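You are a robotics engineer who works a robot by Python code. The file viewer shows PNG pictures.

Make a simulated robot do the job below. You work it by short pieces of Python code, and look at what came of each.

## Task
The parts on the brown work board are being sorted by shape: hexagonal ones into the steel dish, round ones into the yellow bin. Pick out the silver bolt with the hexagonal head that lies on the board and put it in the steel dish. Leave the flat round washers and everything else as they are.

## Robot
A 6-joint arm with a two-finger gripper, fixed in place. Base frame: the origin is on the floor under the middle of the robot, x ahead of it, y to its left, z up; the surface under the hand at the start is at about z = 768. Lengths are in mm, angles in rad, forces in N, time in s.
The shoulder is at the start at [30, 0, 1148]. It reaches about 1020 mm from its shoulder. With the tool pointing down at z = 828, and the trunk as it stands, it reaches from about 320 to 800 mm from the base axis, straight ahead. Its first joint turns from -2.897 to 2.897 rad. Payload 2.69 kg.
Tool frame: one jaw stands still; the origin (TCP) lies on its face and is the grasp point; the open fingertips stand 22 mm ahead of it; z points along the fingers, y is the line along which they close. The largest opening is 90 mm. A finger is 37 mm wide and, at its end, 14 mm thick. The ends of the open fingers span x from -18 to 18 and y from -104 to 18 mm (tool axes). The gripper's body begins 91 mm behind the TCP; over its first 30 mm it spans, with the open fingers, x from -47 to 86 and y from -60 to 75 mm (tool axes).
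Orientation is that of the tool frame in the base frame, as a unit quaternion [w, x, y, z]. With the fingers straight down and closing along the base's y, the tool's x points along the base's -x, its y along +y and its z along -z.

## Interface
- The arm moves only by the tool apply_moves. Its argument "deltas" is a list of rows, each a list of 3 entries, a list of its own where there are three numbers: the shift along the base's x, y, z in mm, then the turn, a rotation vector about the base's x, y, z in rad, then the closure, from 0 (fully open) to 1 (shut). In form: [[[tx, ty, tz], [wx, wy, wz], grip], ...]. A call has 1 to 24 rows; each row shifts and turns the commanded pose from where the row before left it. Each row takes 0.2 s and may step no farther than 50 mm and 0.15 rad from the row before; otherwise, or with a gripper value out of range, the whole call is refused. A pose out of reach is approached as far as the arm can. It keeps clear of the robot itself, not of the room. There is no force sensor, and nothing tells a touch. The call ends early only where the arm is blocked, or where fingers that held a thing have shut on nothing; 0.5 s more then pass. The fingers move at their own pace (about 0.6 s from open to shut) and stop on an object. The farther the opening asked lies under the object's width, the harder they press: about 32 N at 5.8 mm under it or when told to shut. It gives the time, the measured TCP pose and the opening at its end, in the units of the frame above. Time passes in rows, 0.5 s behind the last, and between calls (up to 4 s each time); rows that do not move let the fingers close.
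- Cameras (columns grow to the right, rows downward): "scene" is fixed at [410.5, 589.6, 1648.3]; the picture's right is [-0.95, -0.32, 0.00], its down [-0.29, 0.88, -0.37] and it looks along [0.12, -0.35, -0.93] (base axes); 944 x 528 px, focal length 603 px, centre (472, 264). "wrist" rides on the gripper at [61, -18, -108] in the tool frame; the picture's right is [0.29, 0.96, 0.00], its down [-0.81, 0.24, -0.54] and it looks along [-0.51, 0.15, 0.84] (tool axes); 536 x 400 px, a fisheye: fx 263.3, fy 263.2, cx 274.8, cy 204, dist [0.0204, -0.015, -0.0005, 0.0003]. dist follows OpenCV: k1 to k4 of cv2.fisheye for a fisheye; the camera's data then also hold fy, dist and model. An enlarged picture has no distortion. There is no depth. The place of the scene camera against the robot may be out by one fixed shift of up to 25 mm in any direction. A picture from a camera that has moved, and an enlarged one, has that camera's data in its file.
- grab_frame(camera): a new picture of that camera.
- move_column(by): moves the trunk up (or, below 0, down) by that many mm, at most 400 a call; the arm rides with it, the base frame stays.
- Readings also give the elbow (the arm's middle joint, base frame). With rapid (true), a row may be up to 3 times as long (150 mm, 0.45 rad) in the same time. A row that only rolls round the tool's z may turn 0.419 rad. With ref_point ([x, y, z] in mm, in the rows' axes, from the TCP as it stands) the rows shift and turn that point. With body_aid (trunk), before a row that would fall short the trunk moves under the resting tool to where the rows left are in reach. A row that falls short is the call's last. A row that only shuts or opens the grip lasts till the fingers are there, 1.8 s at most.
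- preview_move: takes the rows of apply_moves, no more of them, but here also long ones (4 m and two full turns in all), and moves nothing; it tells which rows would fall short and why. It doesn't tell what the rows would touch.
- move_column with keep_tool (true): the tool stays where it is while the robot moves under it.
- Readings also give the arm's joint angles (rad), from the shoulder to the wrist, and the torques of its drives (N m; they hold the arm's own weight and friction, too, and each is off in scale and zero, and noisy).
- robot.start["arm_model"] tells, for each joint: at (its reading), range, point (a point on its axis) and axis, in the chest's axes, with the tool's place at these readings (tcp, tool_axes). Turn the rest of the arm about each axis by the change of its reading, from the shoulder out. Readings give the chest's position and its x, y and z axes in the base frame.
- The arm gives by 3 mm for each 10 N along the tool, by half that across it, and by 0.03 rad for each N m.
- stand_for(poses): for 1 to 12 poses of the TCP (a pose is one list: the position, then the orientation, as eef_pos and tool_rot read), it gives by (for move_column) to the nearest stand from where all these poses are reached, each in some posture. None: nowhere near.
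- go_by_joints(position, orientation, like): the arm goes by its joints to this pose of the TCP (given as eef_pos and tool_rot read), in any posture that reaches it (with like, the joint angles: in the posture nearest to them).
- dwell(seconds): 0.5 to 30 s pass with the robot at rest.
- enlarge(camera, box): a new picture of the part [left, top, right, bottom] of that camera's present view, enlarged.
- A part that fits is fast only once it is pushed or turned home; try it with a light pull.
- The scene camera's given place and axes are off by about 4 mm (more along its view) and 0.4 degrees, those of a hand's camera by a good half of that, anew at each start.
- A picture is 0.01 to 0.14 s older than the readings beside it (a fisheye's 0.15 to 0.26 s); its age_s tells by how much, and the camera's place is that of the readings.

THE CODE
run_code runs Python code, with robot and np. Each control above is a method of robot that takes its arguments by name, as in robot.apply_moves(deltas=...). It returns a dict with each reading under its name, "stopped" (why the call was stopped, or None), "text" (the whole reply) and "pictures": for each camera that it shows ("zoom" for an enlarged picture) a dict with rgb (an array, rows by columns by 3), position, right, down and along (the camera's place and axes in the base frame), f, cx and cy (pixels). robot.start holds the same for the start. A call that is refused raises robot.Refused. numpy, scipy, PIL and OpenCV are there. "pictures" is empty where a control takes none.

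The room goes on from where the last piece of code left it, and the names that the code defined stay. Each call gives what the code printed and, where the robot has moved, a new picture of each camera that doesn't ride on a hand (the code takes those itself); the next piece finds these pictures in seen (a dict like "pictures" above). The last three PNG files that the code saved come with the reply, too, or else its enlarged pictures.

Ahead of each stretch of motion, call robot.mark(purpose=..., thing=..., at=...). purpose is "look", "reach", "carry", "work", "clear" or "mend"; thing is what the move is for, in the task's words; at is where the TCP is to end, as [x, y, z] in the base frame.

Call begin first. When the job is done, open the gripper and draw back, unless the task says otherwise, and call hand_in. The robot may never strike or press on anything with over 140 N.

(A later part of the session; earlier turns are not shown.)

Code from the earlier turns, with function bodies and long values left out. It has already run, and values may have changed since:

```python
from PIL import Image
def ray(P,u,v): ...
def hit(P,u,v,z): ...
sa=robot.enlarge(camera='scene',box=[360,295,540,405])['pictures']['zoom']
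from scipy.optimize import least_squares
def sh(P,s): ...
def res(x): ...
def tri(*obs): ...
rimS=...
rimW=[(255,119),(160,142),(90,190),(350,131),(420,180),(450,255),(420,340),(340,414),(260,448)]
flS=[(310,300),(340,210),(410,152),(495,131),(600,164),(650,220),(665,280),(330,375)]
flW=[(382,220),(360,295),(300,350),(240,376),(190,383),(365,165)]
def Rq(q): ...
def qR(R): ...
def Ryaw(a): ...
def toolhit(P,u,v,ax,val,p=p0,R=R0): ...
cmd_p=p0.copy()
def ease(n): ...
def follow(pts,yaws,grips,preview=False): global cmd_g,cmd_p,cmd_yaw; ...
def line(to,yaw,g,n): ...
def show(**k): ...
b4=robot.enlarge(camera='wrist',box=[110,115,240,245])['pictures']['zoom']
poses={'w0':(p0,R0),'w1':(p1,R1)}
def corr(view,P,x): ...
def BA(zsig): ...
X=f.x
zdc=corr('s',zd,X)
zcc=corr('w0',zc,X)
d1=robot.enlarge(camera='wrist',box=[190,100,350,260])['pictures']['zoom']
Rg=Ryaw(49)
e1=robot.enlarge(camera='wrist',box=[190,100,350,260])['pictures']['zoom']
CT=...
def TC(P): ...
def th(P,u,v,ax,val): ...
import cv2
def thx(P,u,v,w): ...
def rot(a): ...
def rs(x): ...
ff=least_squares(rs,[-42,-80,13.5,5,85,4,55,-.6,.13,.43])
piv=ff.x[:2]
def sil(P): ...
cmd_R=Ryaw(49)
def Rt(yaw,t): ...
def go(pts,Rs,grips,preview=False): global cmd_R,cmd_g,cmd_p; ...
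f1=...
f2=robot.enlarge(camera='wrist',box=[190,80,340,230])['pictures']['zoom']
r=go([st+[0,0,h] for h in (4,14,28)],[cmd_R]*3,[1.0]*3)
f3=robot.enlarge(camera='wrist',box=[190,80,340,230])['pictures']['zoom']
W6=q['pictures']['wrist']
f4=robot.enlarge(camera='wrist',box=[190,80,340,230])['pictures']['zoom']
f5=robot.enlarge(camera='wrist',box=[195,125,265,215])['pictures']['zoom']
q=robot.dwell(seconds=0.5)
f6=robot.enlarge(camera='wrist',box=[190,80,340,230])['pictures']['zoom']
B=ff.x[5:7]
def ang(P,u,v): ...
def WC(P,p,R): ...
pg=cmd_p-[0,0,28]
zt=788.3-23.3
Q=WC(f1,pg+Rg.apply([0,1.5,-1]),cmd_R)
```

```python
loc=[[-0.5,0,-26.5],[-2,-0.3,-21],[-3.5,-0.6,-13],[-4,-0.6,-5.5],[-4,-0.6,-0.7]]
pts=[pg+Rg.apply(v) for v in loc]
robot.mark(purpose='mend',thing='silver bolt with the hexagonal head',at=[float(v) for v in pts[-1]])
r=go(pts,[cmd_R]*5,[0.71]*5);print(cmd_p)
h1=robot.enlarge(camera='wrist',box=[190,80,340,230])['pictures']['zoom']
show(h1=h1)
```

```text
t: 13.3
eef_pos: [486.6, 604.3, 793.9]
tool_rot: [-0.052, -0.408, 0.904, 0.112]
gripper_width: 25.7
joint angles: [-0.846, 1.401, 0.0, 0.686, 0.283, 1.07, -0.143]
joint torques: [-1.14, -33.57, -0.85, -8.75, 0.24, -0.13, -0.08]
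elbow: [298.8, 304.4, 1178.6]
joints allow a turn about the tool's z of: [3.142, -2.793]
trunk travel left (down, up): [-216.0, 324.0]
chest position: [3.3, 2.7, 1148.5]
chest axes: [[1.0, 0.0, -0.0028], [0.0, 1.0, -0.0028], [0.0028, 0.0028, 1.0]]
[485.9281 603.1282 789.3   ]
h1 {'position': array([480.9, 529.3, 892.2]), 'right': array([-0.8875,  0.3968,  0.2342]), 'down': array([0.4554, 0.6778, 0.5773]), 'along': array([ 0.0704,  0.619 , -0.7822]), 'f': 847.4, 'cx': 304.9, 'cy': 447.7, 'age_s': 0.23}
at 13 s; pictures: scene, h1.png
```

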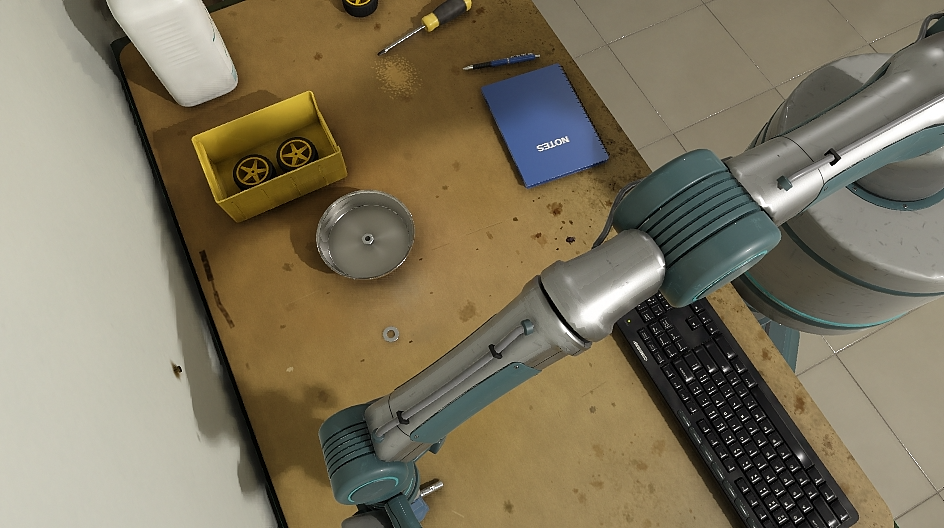

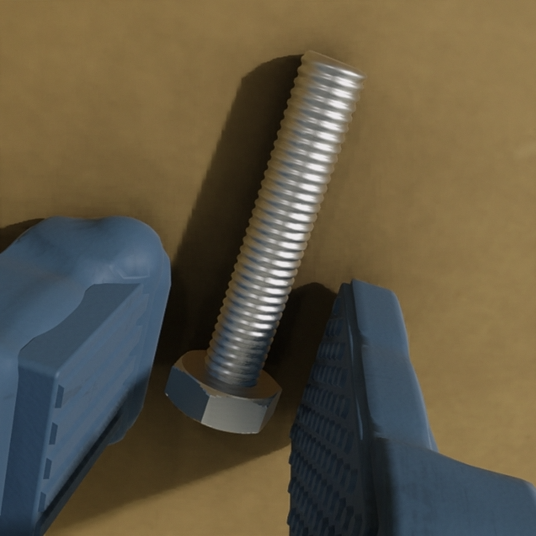

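```python
st=cmd_p.copy();pts=[st+Rg.apply([0,-1,0.3])]+[st+Rg.apply([0,-2,1.6])]*10
robot.mark(purpose='mend',thing='silver bolt with the hexagonal head',at=[float(v) for v in pts[-1]])
r=go(pts,[cmd_R]*11,[1.0]*11);print(cmd_p)
h2=robot.enlarge(camera='wrist',box=[190,80,340,230])['pictures']['zoom']
h3=robot.enlarge(camera='wrist',box=[220,160,290,230])['pictures']['zoom']
show(h2=h2,h3=h3)
```

```text
t: 15.6
eef_pos: [488.4, 602.6, 790.1]
tool_rot: [-0.051, -0.412, 0.903, 0.112]
gripper_width: 15.7
joint angles: [-0.845, 1.41, 0.0, 0.675, 0.279, 1.075, -0.147]
joint torques: [-0.15, -33.25, -0.93, -8.24, 0.11, -0.17, -0.04]
elbow: [297.8, 305.1, 1174.8]
joints allow a turn about the tool's z of: [3.142, -2.793]
trunk travel left (down, up): [-216.0, 324.0]
chest position: [3.3, 2.7, 1148.5]
chest axes: [[1.0, 0.0, -0.0028], [0.0, 1.0, -0.0028], [0.0028, 0.0028, 1.0]]
[487.4375 601.8161 787.7   ]
h2 {'position': array([482.3, 527.7, 890.1]), 'right': array([-0.889 ,  0.3938,  0.2337]), 'down': array([0.4528, 0.6796, 0.5771]), 'along': array([ 0.0684,  0.6189, -0.7825]), 'f': 847.4, 'cx': 304.9, 'cy': 447.7, 'age_s': 0.256}
h3 {'position': array([482.3, 527.7, 890.1]), 'right': array([-0.889 ,  0.3938,  0.2337]), 'down': array([0.4528, 0.6796, 0.5771]), 'along': array([ 0.0684,  0.6189, -0.7825]), 'f': 1974.2, 'cx': 420.2, 'cy': 337.7, 'age_s': 0.256}
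at 16 s; pictures: scene, h2.png, h3.png
```

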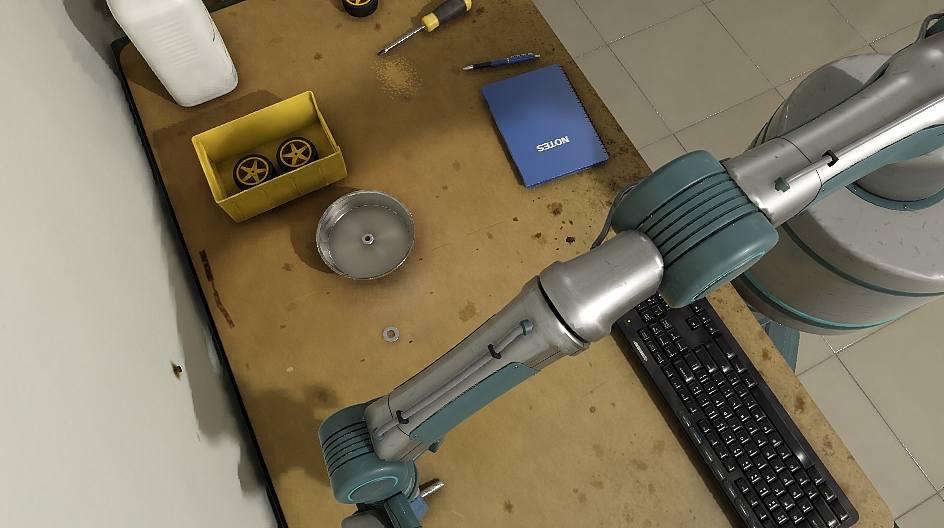

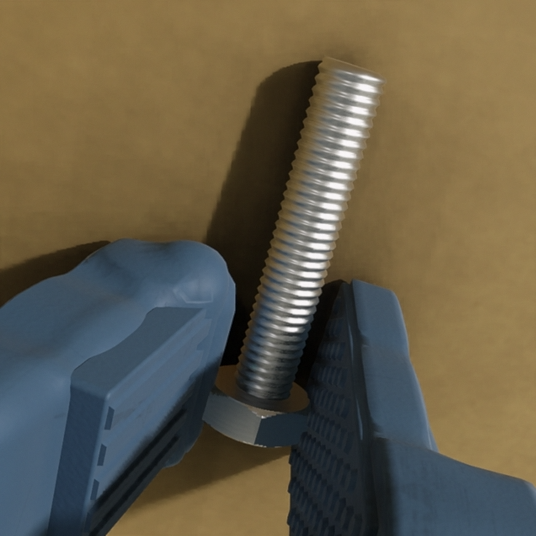

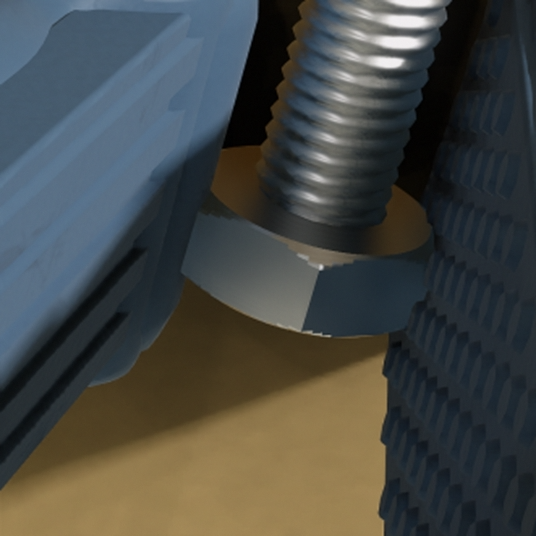

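```python
z_grasp=cmd_p[2];st=cmd_p.copy()
robot.mark(purpose='carry',thing='silver bolt with the hexagonal head',at=[705,253,808])
r=go([st+[0,0,h] for h in (4,14,28)],[cmd_R]*3,[1.0]*3)
h4=robot.enlarge(camera='wrist',box=[190,80,340,230])['pictures']['zoom']
s4=robot.enlarge(camera='scene',box=[380,460,470,527])['pictures']['zoom']
show(h4=h4,s4=s4)
```

```text
t: 17.4
eef_pos: [487.8, 600.7, 819.7]
tool_rot: [-0.052, -0.412, 0.903, 0.111]
gripper_width: 15.7
joint angles: [-0.845, 1.337, 0.0, 0.747, 0.279, 1.075, -0.147]
joint torques: [-1.61, -35.41, -0.62, -9.76, 0.36, 0.0, 0.06]
elbow: [298.1, 299.5, 1205.1]
joints allow a turn about the tool's z of: [3.142, -2.793]
trunk travel left (down, up): [-216.0, 324.0]
chest position: [3.7, 3.0, 1148.4]
chest axes: [[1.0, 0.0, -0.0031], [0.0, 1.0, -0.0031], [0.0031, 0.0031, 1.0]]
h4 {'position': array([480.3, 527.1, 919.6]), 'right': array([-0.8895,  0.3923,  0.2339]), 'down': array([0.4518, 0.6807, 0.5766]), 'along': array([ 0.067 ,  0.6186, -0.7828]), 'f': 847.4, 'cx': 304.9, 'cy': 447.7, 'age_s': 0.258}
s4 {'position': array([ 410.5,  589.6, 1648.3]), 'right': array([-0.9486, -0.3165,  0.    ]), 'down': array([-0.2946,  0.883 , -0.3653]), 'along': array([ 0.1156, -0.3466, -0.9309]), 'f': 4749.0, 'cx': 842.4, 'cy': -1544.6, 'age_s': 0.059}
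at 17 s; pictures: scene, h4.png, s4.png
```

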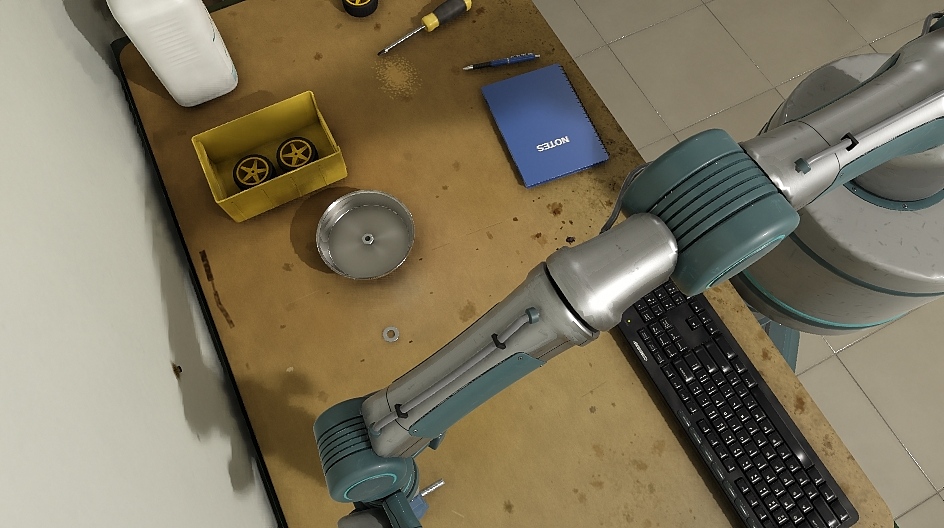

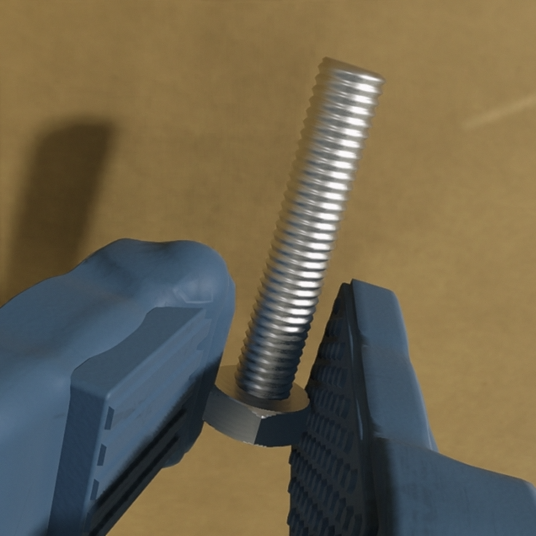

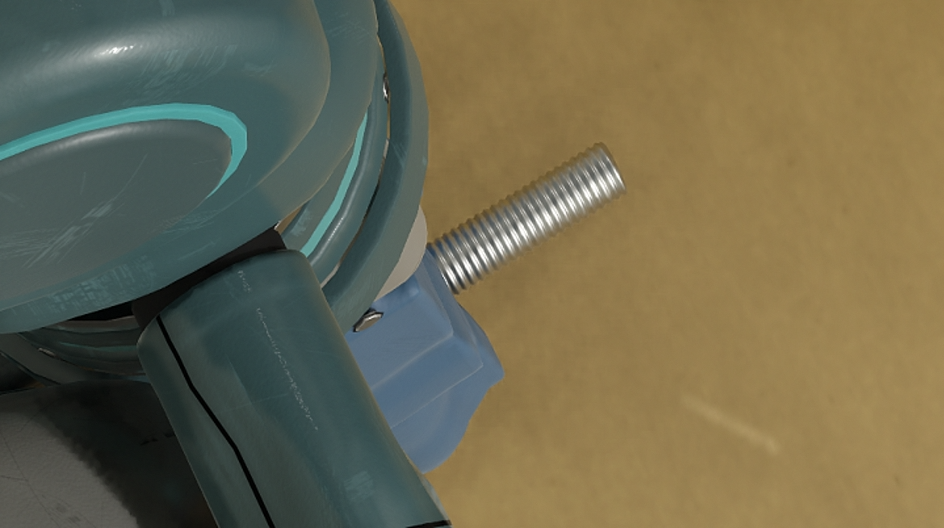

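```python
st=cmd_p.copy();tg=np.array([704,253,848.]);n=14;s=ease(n)[1:]
t=np.minimum(1,np.arange(1,n+1)/5);sz=t*t*(3-2*t)
pts=[st+(tg-st)*np.array([a,a,b]) for a,b in zip(s,sz)];Rs=[Rt(49-24*a,14) for a in s]
pv=go(pts+[tg-[0,0,45]],Rs+Rs[-1:],[1.0]*(n+1),True);print(pv)
if 'every row' in pv:
    robot.mark(purpose='carry',thing='silver bolt with the hexagonal head',at=[704,253,807])
    r=go(pts,Rs,[1.0]*n)
    p7=np.array(r['eef_pos']);R7=Rq(r['tool_rot'])
    W7=robot.grab_frame(camera='wrist')['pictures']['wrist']
    k1=robot.enlarge(camera='wrist',box=[140,10,430,280])['pictures']['zoom']
    s5=robot.enlarge(camera='scene',box=[290,160,440,295])['pictures']['zoom']
    show(W7=W7,k1=k1,s5=s5)
```

```text
every row is in reach
t: 20.8
eef_pos: [703.5, 254.0, 852.4]
tool_rot: [-0.029, -0.215, 0.969, 0.119]
gripper_width: 15.7
joint angles: [-0.283, 1.185, 0.0, 0.983, 0.281, 1.03, -0.307]
joint torques: [-0.76, -35.33, -0.28, -8.71, 0.33, -0.17, -0.14]
elbow: [403.8, 111.7, 1264.4]
joints allow a turn about the tool's z of: [3.316, -2.618]
trunk travel left (down, up): [-216.0, 324.0]
chest position: [5.1, 1.1, 1148.0]
chest axes: [[1.0, -0.0001, -0.0042], [0.0001, 1.0, -0.0012], [0.0042, 0.0012, 1.0]]
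W7 {'position': array([665.9, 190.5, 951.5]), 'right': array([-0.6547,  0.7191,  0.2329]), 'down': array([0.6893, 0.4416, 0.5743]), 'along': array([ 0.3101,  0.5366, -0.7848]), 'f': 263.3, 'cx': 274.8, 'cy': 204.0, 'fy': 263.2, 'dist': array([ 0.0204, -0.015 , -0.0005,  0.0003]), 'model': 'fisheye', 'age_s': 0.241}
k1 {'position': array([665.9, 190.5, 951.5]), 'right': array([-0.6547,  0.7191,  0.2329]), 'down': array([0.6893, 0.4416, 0.5743]), 'along': array([ 0.3101,  0.5366, -0.7848]), 'f': 344.1, 'cx': 242.9, 'cy': 393.2, 'age_s': 0.241}
s5 {'position': array([ 410.5,  589.6, 1648.3]), 'right': array([-0.9486, -0.3165,  0.    ]), 'down': array([-0.2946,  0.883 , -0.3653]), 'along': array([ 0.1156, -0.3466, -0.9309]), 'f': 2356.9, 'cx': 890.5, 'cy': 406.8, 'age_s': 0.075}
at 21 s; pictures: scene, W7.png, k1.png, s5.png
```

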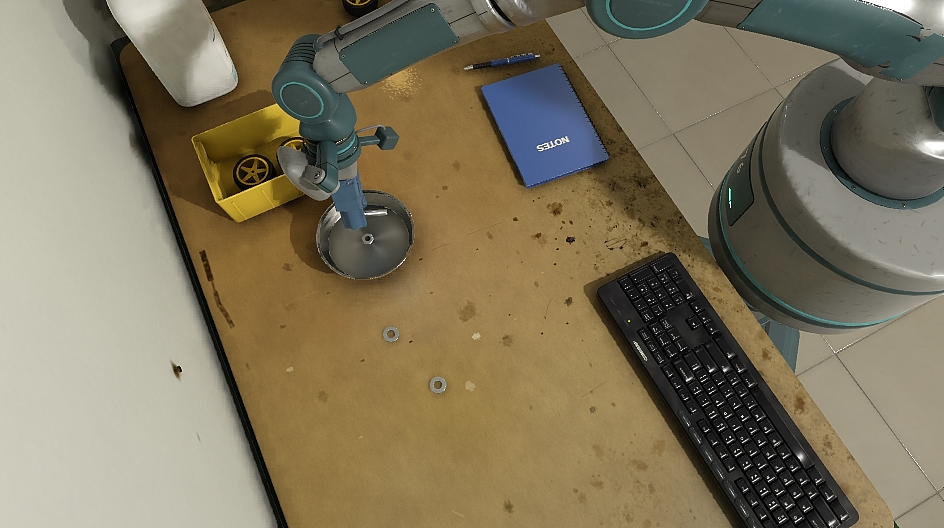

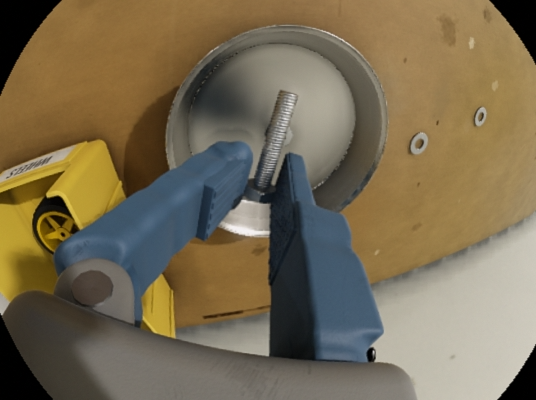

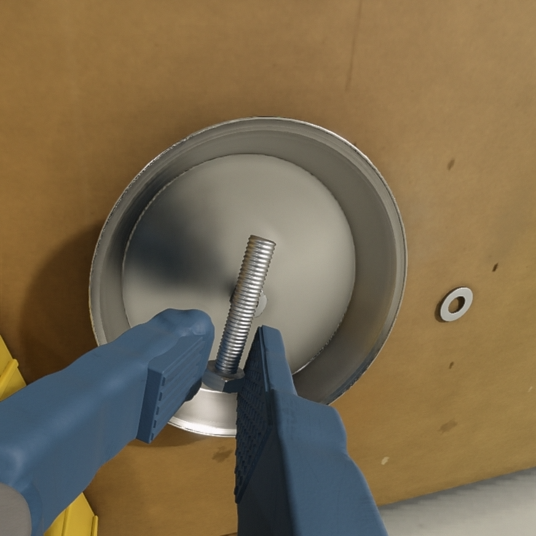

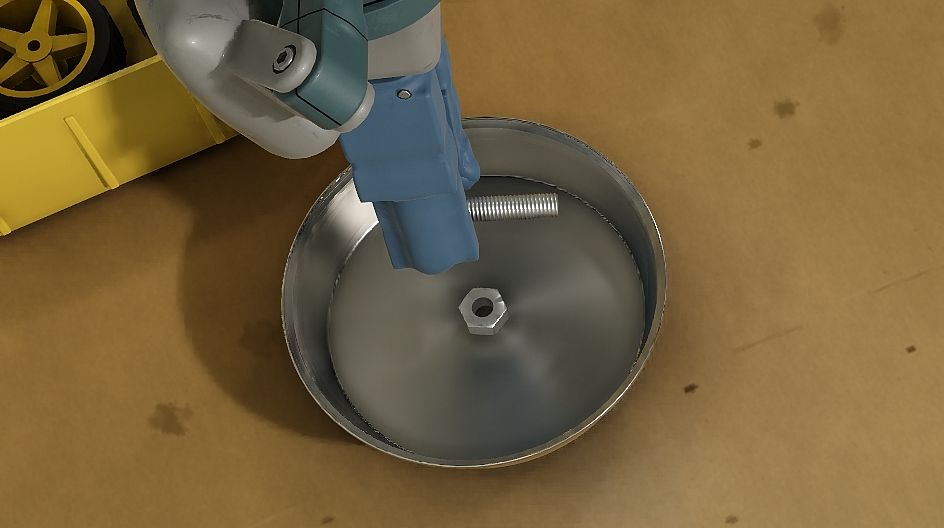

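```python
poses['w7']=(p7,R7)
k1c=corr('w7',k1,X);s5c=corr('s',s5,X);sac=corr('s',sa,X)
print('washer',tri((k1c,456.5,304),(sac,188.5,187.5)),X[19:22],'spot',tri((k1c,495.5,267.5),(sac,284,224)),X[25:28])
print('bolt tip',tri((k1c,262.5,240),(s5c,557,205)))
rimK=[(89,290),(110,212),(165,149),(265,117),(350,143),(395,200),(407,260),(385,343),(340,397),(210,435)]
flK=[(122,280),(141,215),(185,171),(250,154),(310,175),(346,220),(355,265),(340,322),(305,365),(215,391)]
for a,b,c in((rimS,rimW,rimK),(flS,flW,flK)):
    g=least_squares(lambda x:[np.linalg.norm(hit(P,*p,x[2])[:2]-x[:2])-x[3] for P,l in((zdc,a),(zcc,b),(k1c,c)) for p in l],[690,260,800,70]);print(g.x,np.std(g.fun))
    rad=g.x[3]
    g=least_squares(lambda x:[np.linalg.norm(hit(k1c,*p,x[2])[:2]-x[:2])-rad for p in c],[690,260,800]);print('  wrist only',g.x,np.std(g.fun))
    tcp=k1c['position']-R7.apply(CT['position']+[0,-0.5,-2.5]);RL=Ryaw(25);print('  in L',RL.inv().apply(g.x-tcp),tcp)
print('bolt tip L',RL.inv().apply(tri((k1c,262.5,240),(s5c,557,205))-tcp))
for uv in [(393,267),(430,274),(478,259)]:print(RL.inv().apply(hit(s5c,*uv,tcp[2]-18)-tcp))
print(RL.inv().apply(tri((s5c,478,259),(k1c,278,331))-tcp))
print('nut L',RL.inv().apply(X[-3:]-tcp))
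```

```text
washer [600.8929 393.1821 766.516 ] [602.4702 393.6216 765.8506] spot [569.2308 394.3205 764.5723] [570.4198 394.9877 763.7507]
bolt tip [661.4014 233.891  831.4811]
[686.4287 266.4925 806.2342  74.268 ] 0.8937963351763957
  wrist only [684.8984 266.6637 806.0946] 0.17851120619049568
  in L [10.9891 16.1233 42.477 ] [701.672  256.6953 848.5716]
[686.649  266.391  777.5455  63.0597] 0.9691906940934459
  wrist only [684.9655 266.7538 775.9322] 0.1709384611722231
  in L [10.8903 16.1766 72.6395] [701.672  256.6953 848.5716]
bolt tip L [46.135  -3.6486 17.0906]
[-18.3915  14.7837  18.    ]
[-4.5693 19.3321 18.    ]
[13.8447 15.1613 18.    ]
[14.6054 14.9931 19.0148]
nut L [ 8.5519 14.6421 62.7739]
at 21 s; pictures: none, as the robot has not moved
```

```python
st=cmd_p.copy();tg=st+RL.apply([0,-4,43]);n=6;s=ease(n)[1:]
robot.mark(purpose='carry',thing='silver bolt with the hexagonal head',at=[float(v) for v in tg])
r=go([st+(tg-st)*a for a in s],[cmd_R]*n,[1.0]*n);print(cmd_p)
p8=np.array(r['eef_pos']);R8=Rq(r['tool_rot'])
k2=robot.enlarge(camera='wrist',box=[140,10,430,280])['pictures']['zoom']
k3=robot.enlarge(camera='wrist',box=[190,80,340,230])['pictures']['zoom']
s6=robot.enlarge(camera='scene',box=[305,180,425,290])['pictures']['zoom']
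show(k2=k2,k3=k3,s6=s6)
```

```text
t: 22.4
eef_pos: [704.1, 249.1, 807.6]
tool_rot: [-0.026, -0.216, 0.969, 0.119]
gripper_width: 15.7
joint angles: [-0.274, 1.257, 0.0, 0.956, 0.291, 0.984, -0.333]
joint torques: [-0.13, -33.31, -0.47, -8.4, 0.05, 0.03, -0.07]
elbow: [412.7, 105.0, 1237.2]
joints allow a turn about the tool's z of: [3.316, -2.618]
trunk travel left (down, up): [-216.0, 324.0]
chest position: [5.0, 0.9, 1148.1]
chest axes: [[1.0, 0.0, -0.0041], [0.0, 1.0, -0.001], [0.0041, 0.001, 1.0]]
[705.6905 249.3748 805.    ]
k2 {'position': array([667.4, 183.1, 908.6]), 'right': array([-0.6544,  0.7197,  0.2321]), 'down': array([0.6867, 0.4371, 0.5809]), 'along': array([ 0.3166,  0.5395, -0.7802]), 'f': 344.1, 'cx': 242.9, 'cy': 393.2, 'age_s': 0.253}
k3 {'position': array([667.4, 183.1, 908.6]), 'right': array([-0.6544,  0.7197,  0.2321]), 'down': array([0.6867, 0.4371, 0.5809]), 'along': array([ 0.3166,  0.5395, -0.7802]), 'f': 847.4, 'cx': 304.9, 'cy': 447.7, 'age_s': 0.253}
s6 {'position': array([ 410.5,  589.6, 1648.3]), 'right': array([-0.9486, -0.3165,  0.    ]), 'down': array([-0.2946,  0.883 , -0.3653]), 'along': array([ 0.1156, -0.3466, -0.9309]), 'f': 2892.6, 'cx': 985.6, 'cy': 403.2, 'age_s': 0.087}
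at 22 s; pictures: scene, k2.png, k3.png, s6.png
```

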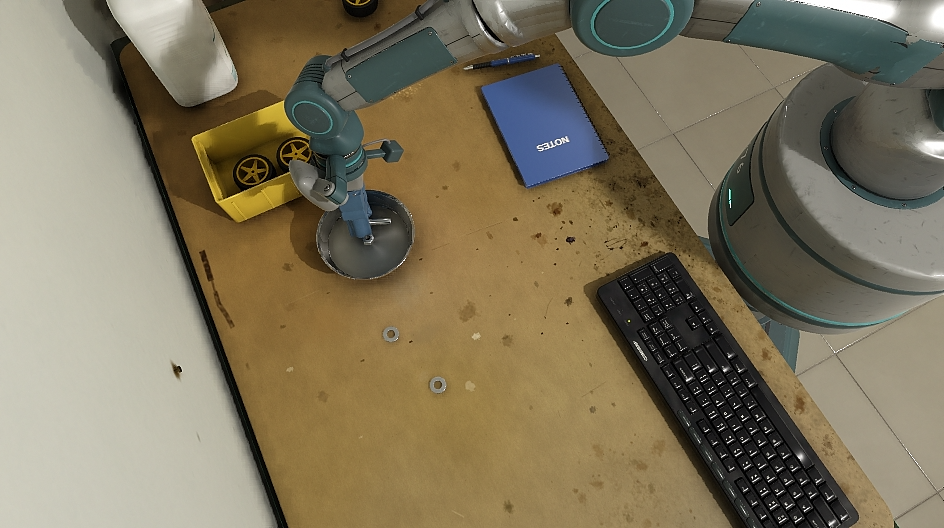

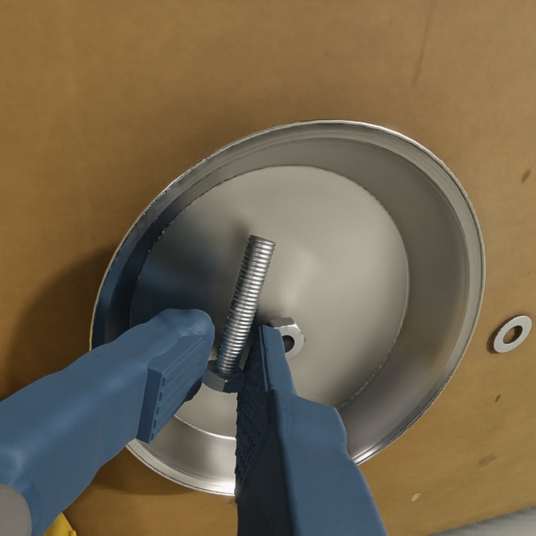

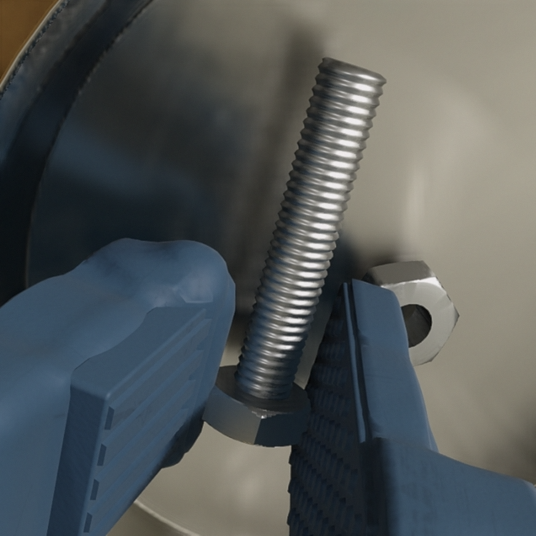

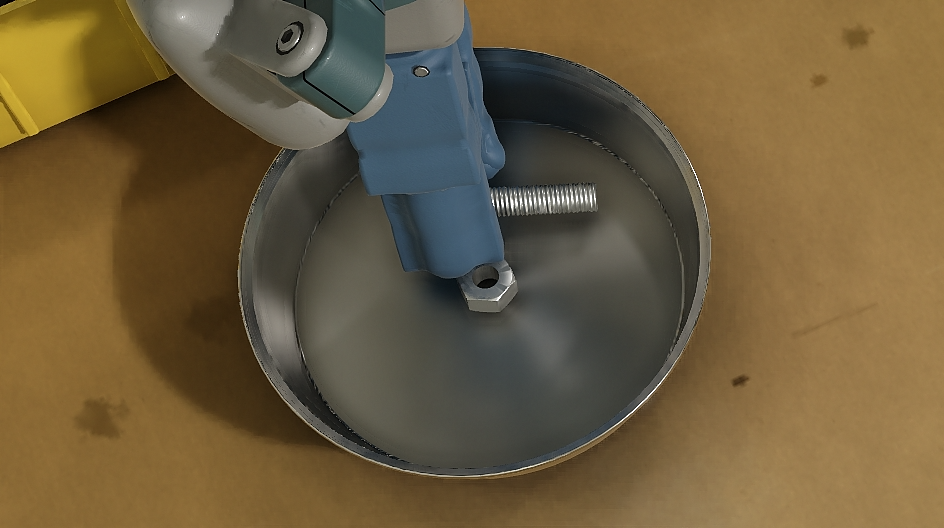

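```python
st=cmd_p.copy();tg=st+np.array([-25,-25,125.])
robot.mark(purpose='clear',thing='silver bolt with the hexagonal head',at=[float(v) for v in tg])
r=go([st]*2,[cmd_R]*2,[0.73]*2)
m1=robot.enlarge(camera='wrist',box=[190,80,340,230])['pictures']['zoom']
if r['gripper_width']>21.5:
    n=7;s=ease(n)[1:];sx=np.clip((s-0.35)/0.65,0,1)**1.5
    r=go([st+(tg-st)*np.array([a,a,b]) for a,b in zip(sx,s)],[cmd_R]*n,[0.73,0.73,0.73,0.6,0.3,0,0])
s7=robot.enlarge(camera='scene',box=[300,175,430,295])['pictures']['zoom']
W9=robot.grab_frame(camera='wrist')['pictures']['wrist']
show(m1=m1,s7=s7,W9=W9)
```

```text
t: 23.1
eef_pos: [705.5, 248.2, 808.3]
tool_rot: [-0.026, -0.216, 0.969, 0.119]
gripper_width: 24.6
joint angles: [-0.274, 1.26, 0.0, 0.949, 0.29, 0.99, -0.332]
joint torques: [0.49, -32.55, -0.2, -7.37, -0.01, -0.03, -0.09]
elbow: [414.2, 111.4, 1233.7]
joints allow a turn about the tool's z of: [3.316, -2.618]
trunk travel left (down, up): [-216.0, 324.0]
chest position: [4.8, 0.9, 1148.1]
chest axes: [[1.0, 0.0, -0.0039], [0.0, 1.0, -0.001], [0.0039, 0.001, 1.0]]
t: 25.1
eef_pos: [679.2, 220.9, 932.4]
tool_rot: [-0.025, -0.215, 0.969, 0.118]
gripper_width: 89.5
joint angles: [-0.248, 0.969, 0.0, 1.199, 0.278, 1.03, -0.34]
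joint torques: [-0.48, -32.29, -0.28, -9.76, 0.07, 0.02, 0.0]
elbow: [375.5, 87.6, 1347.3]
joints allow a turn about the tool's z of: [3.316, -2.618]
trunk travel left (down, up): [-216.0, 324.0]
chest position: [4.9, 0.8, 1148.0]
chest axes: [[1.0, 0.0, -0.004], [0.0, 1.0, -0.001], [0.004, 0.001, 1.0]]
m1 {'position': array([668.6, 183.6, 908.5]), 'right': array([-0.6555,  0.7185,  0.2325]), 'down': array([0.6868, 0.4392, 0.5791]), 'along': array([ 0.3139,  0.5393, -0.7814]), 'f': 847.4, 'cx': 304.9, 'cy': 447.7, 'age_s': 0.23}
s7 {'position': array([ 410.5,  589.6, 1648.3]), 'right': array([-0.9486, -0.3165,  0.    ]), 'down': array([-0.2946,  0.883 , -0.3653]), 'along': array([ 0.1156, -0.3466, -0.9309]), 'f': 2651.5, 'cx': 942.8, 'cy': 391.6, 'age_s': 0.046}
W9 {'position': array([ 643.1,  157.8, 1033.5]), 'right': array([-0.6548,  0.7207,  0.2276]), 'down': array([0.685 , 0.4388, 0.5816]), 'along': array([ 0.3193,  0.5368, -0.781 ]), 'f': 263.3, 'cx': 274.8, 'cy': 204.0, 'fy': 263.2, 'dist': array([ 0.0204, -0.015 , -0.0005,  0.0003]), 'model': 'fisheye', 'age_s': 0.244}
at 25 s; pictures: scene, m1.png, s7.png, W9.png
```

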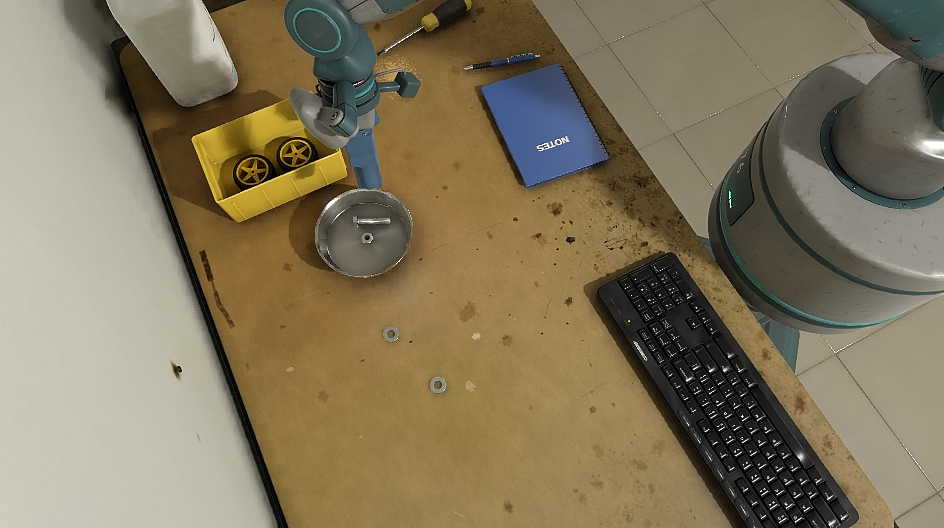

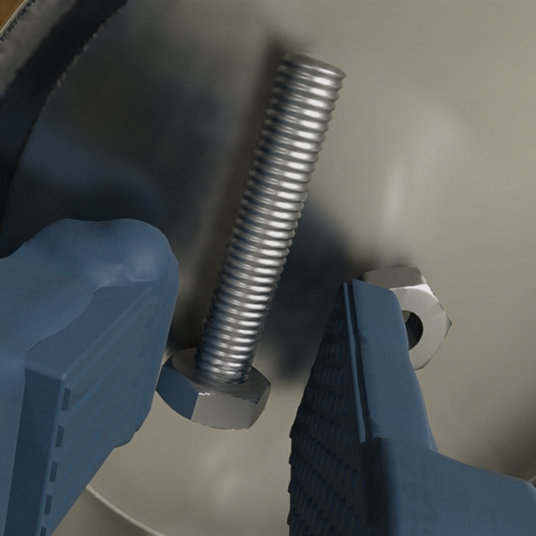

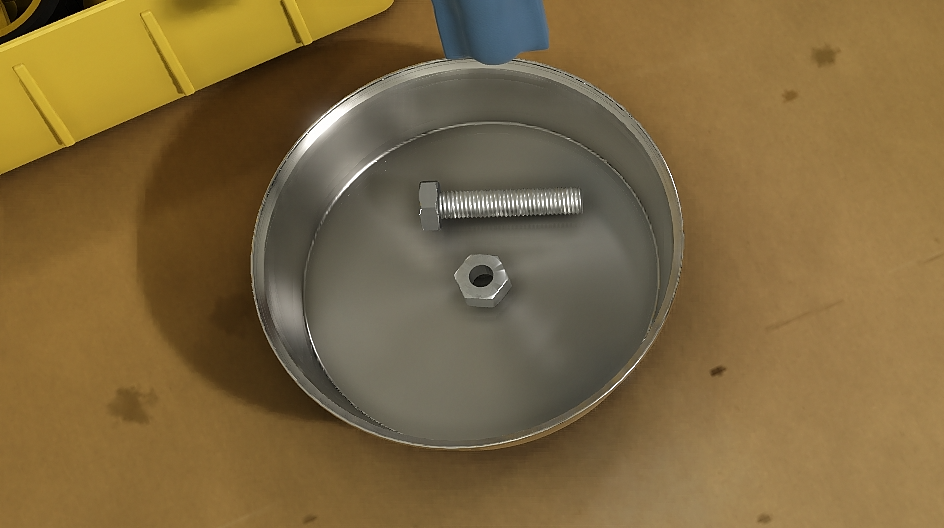

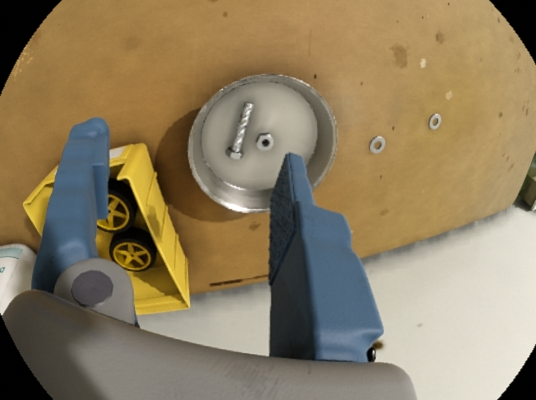

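Request:
hand_in()

```text
Handed in.
```

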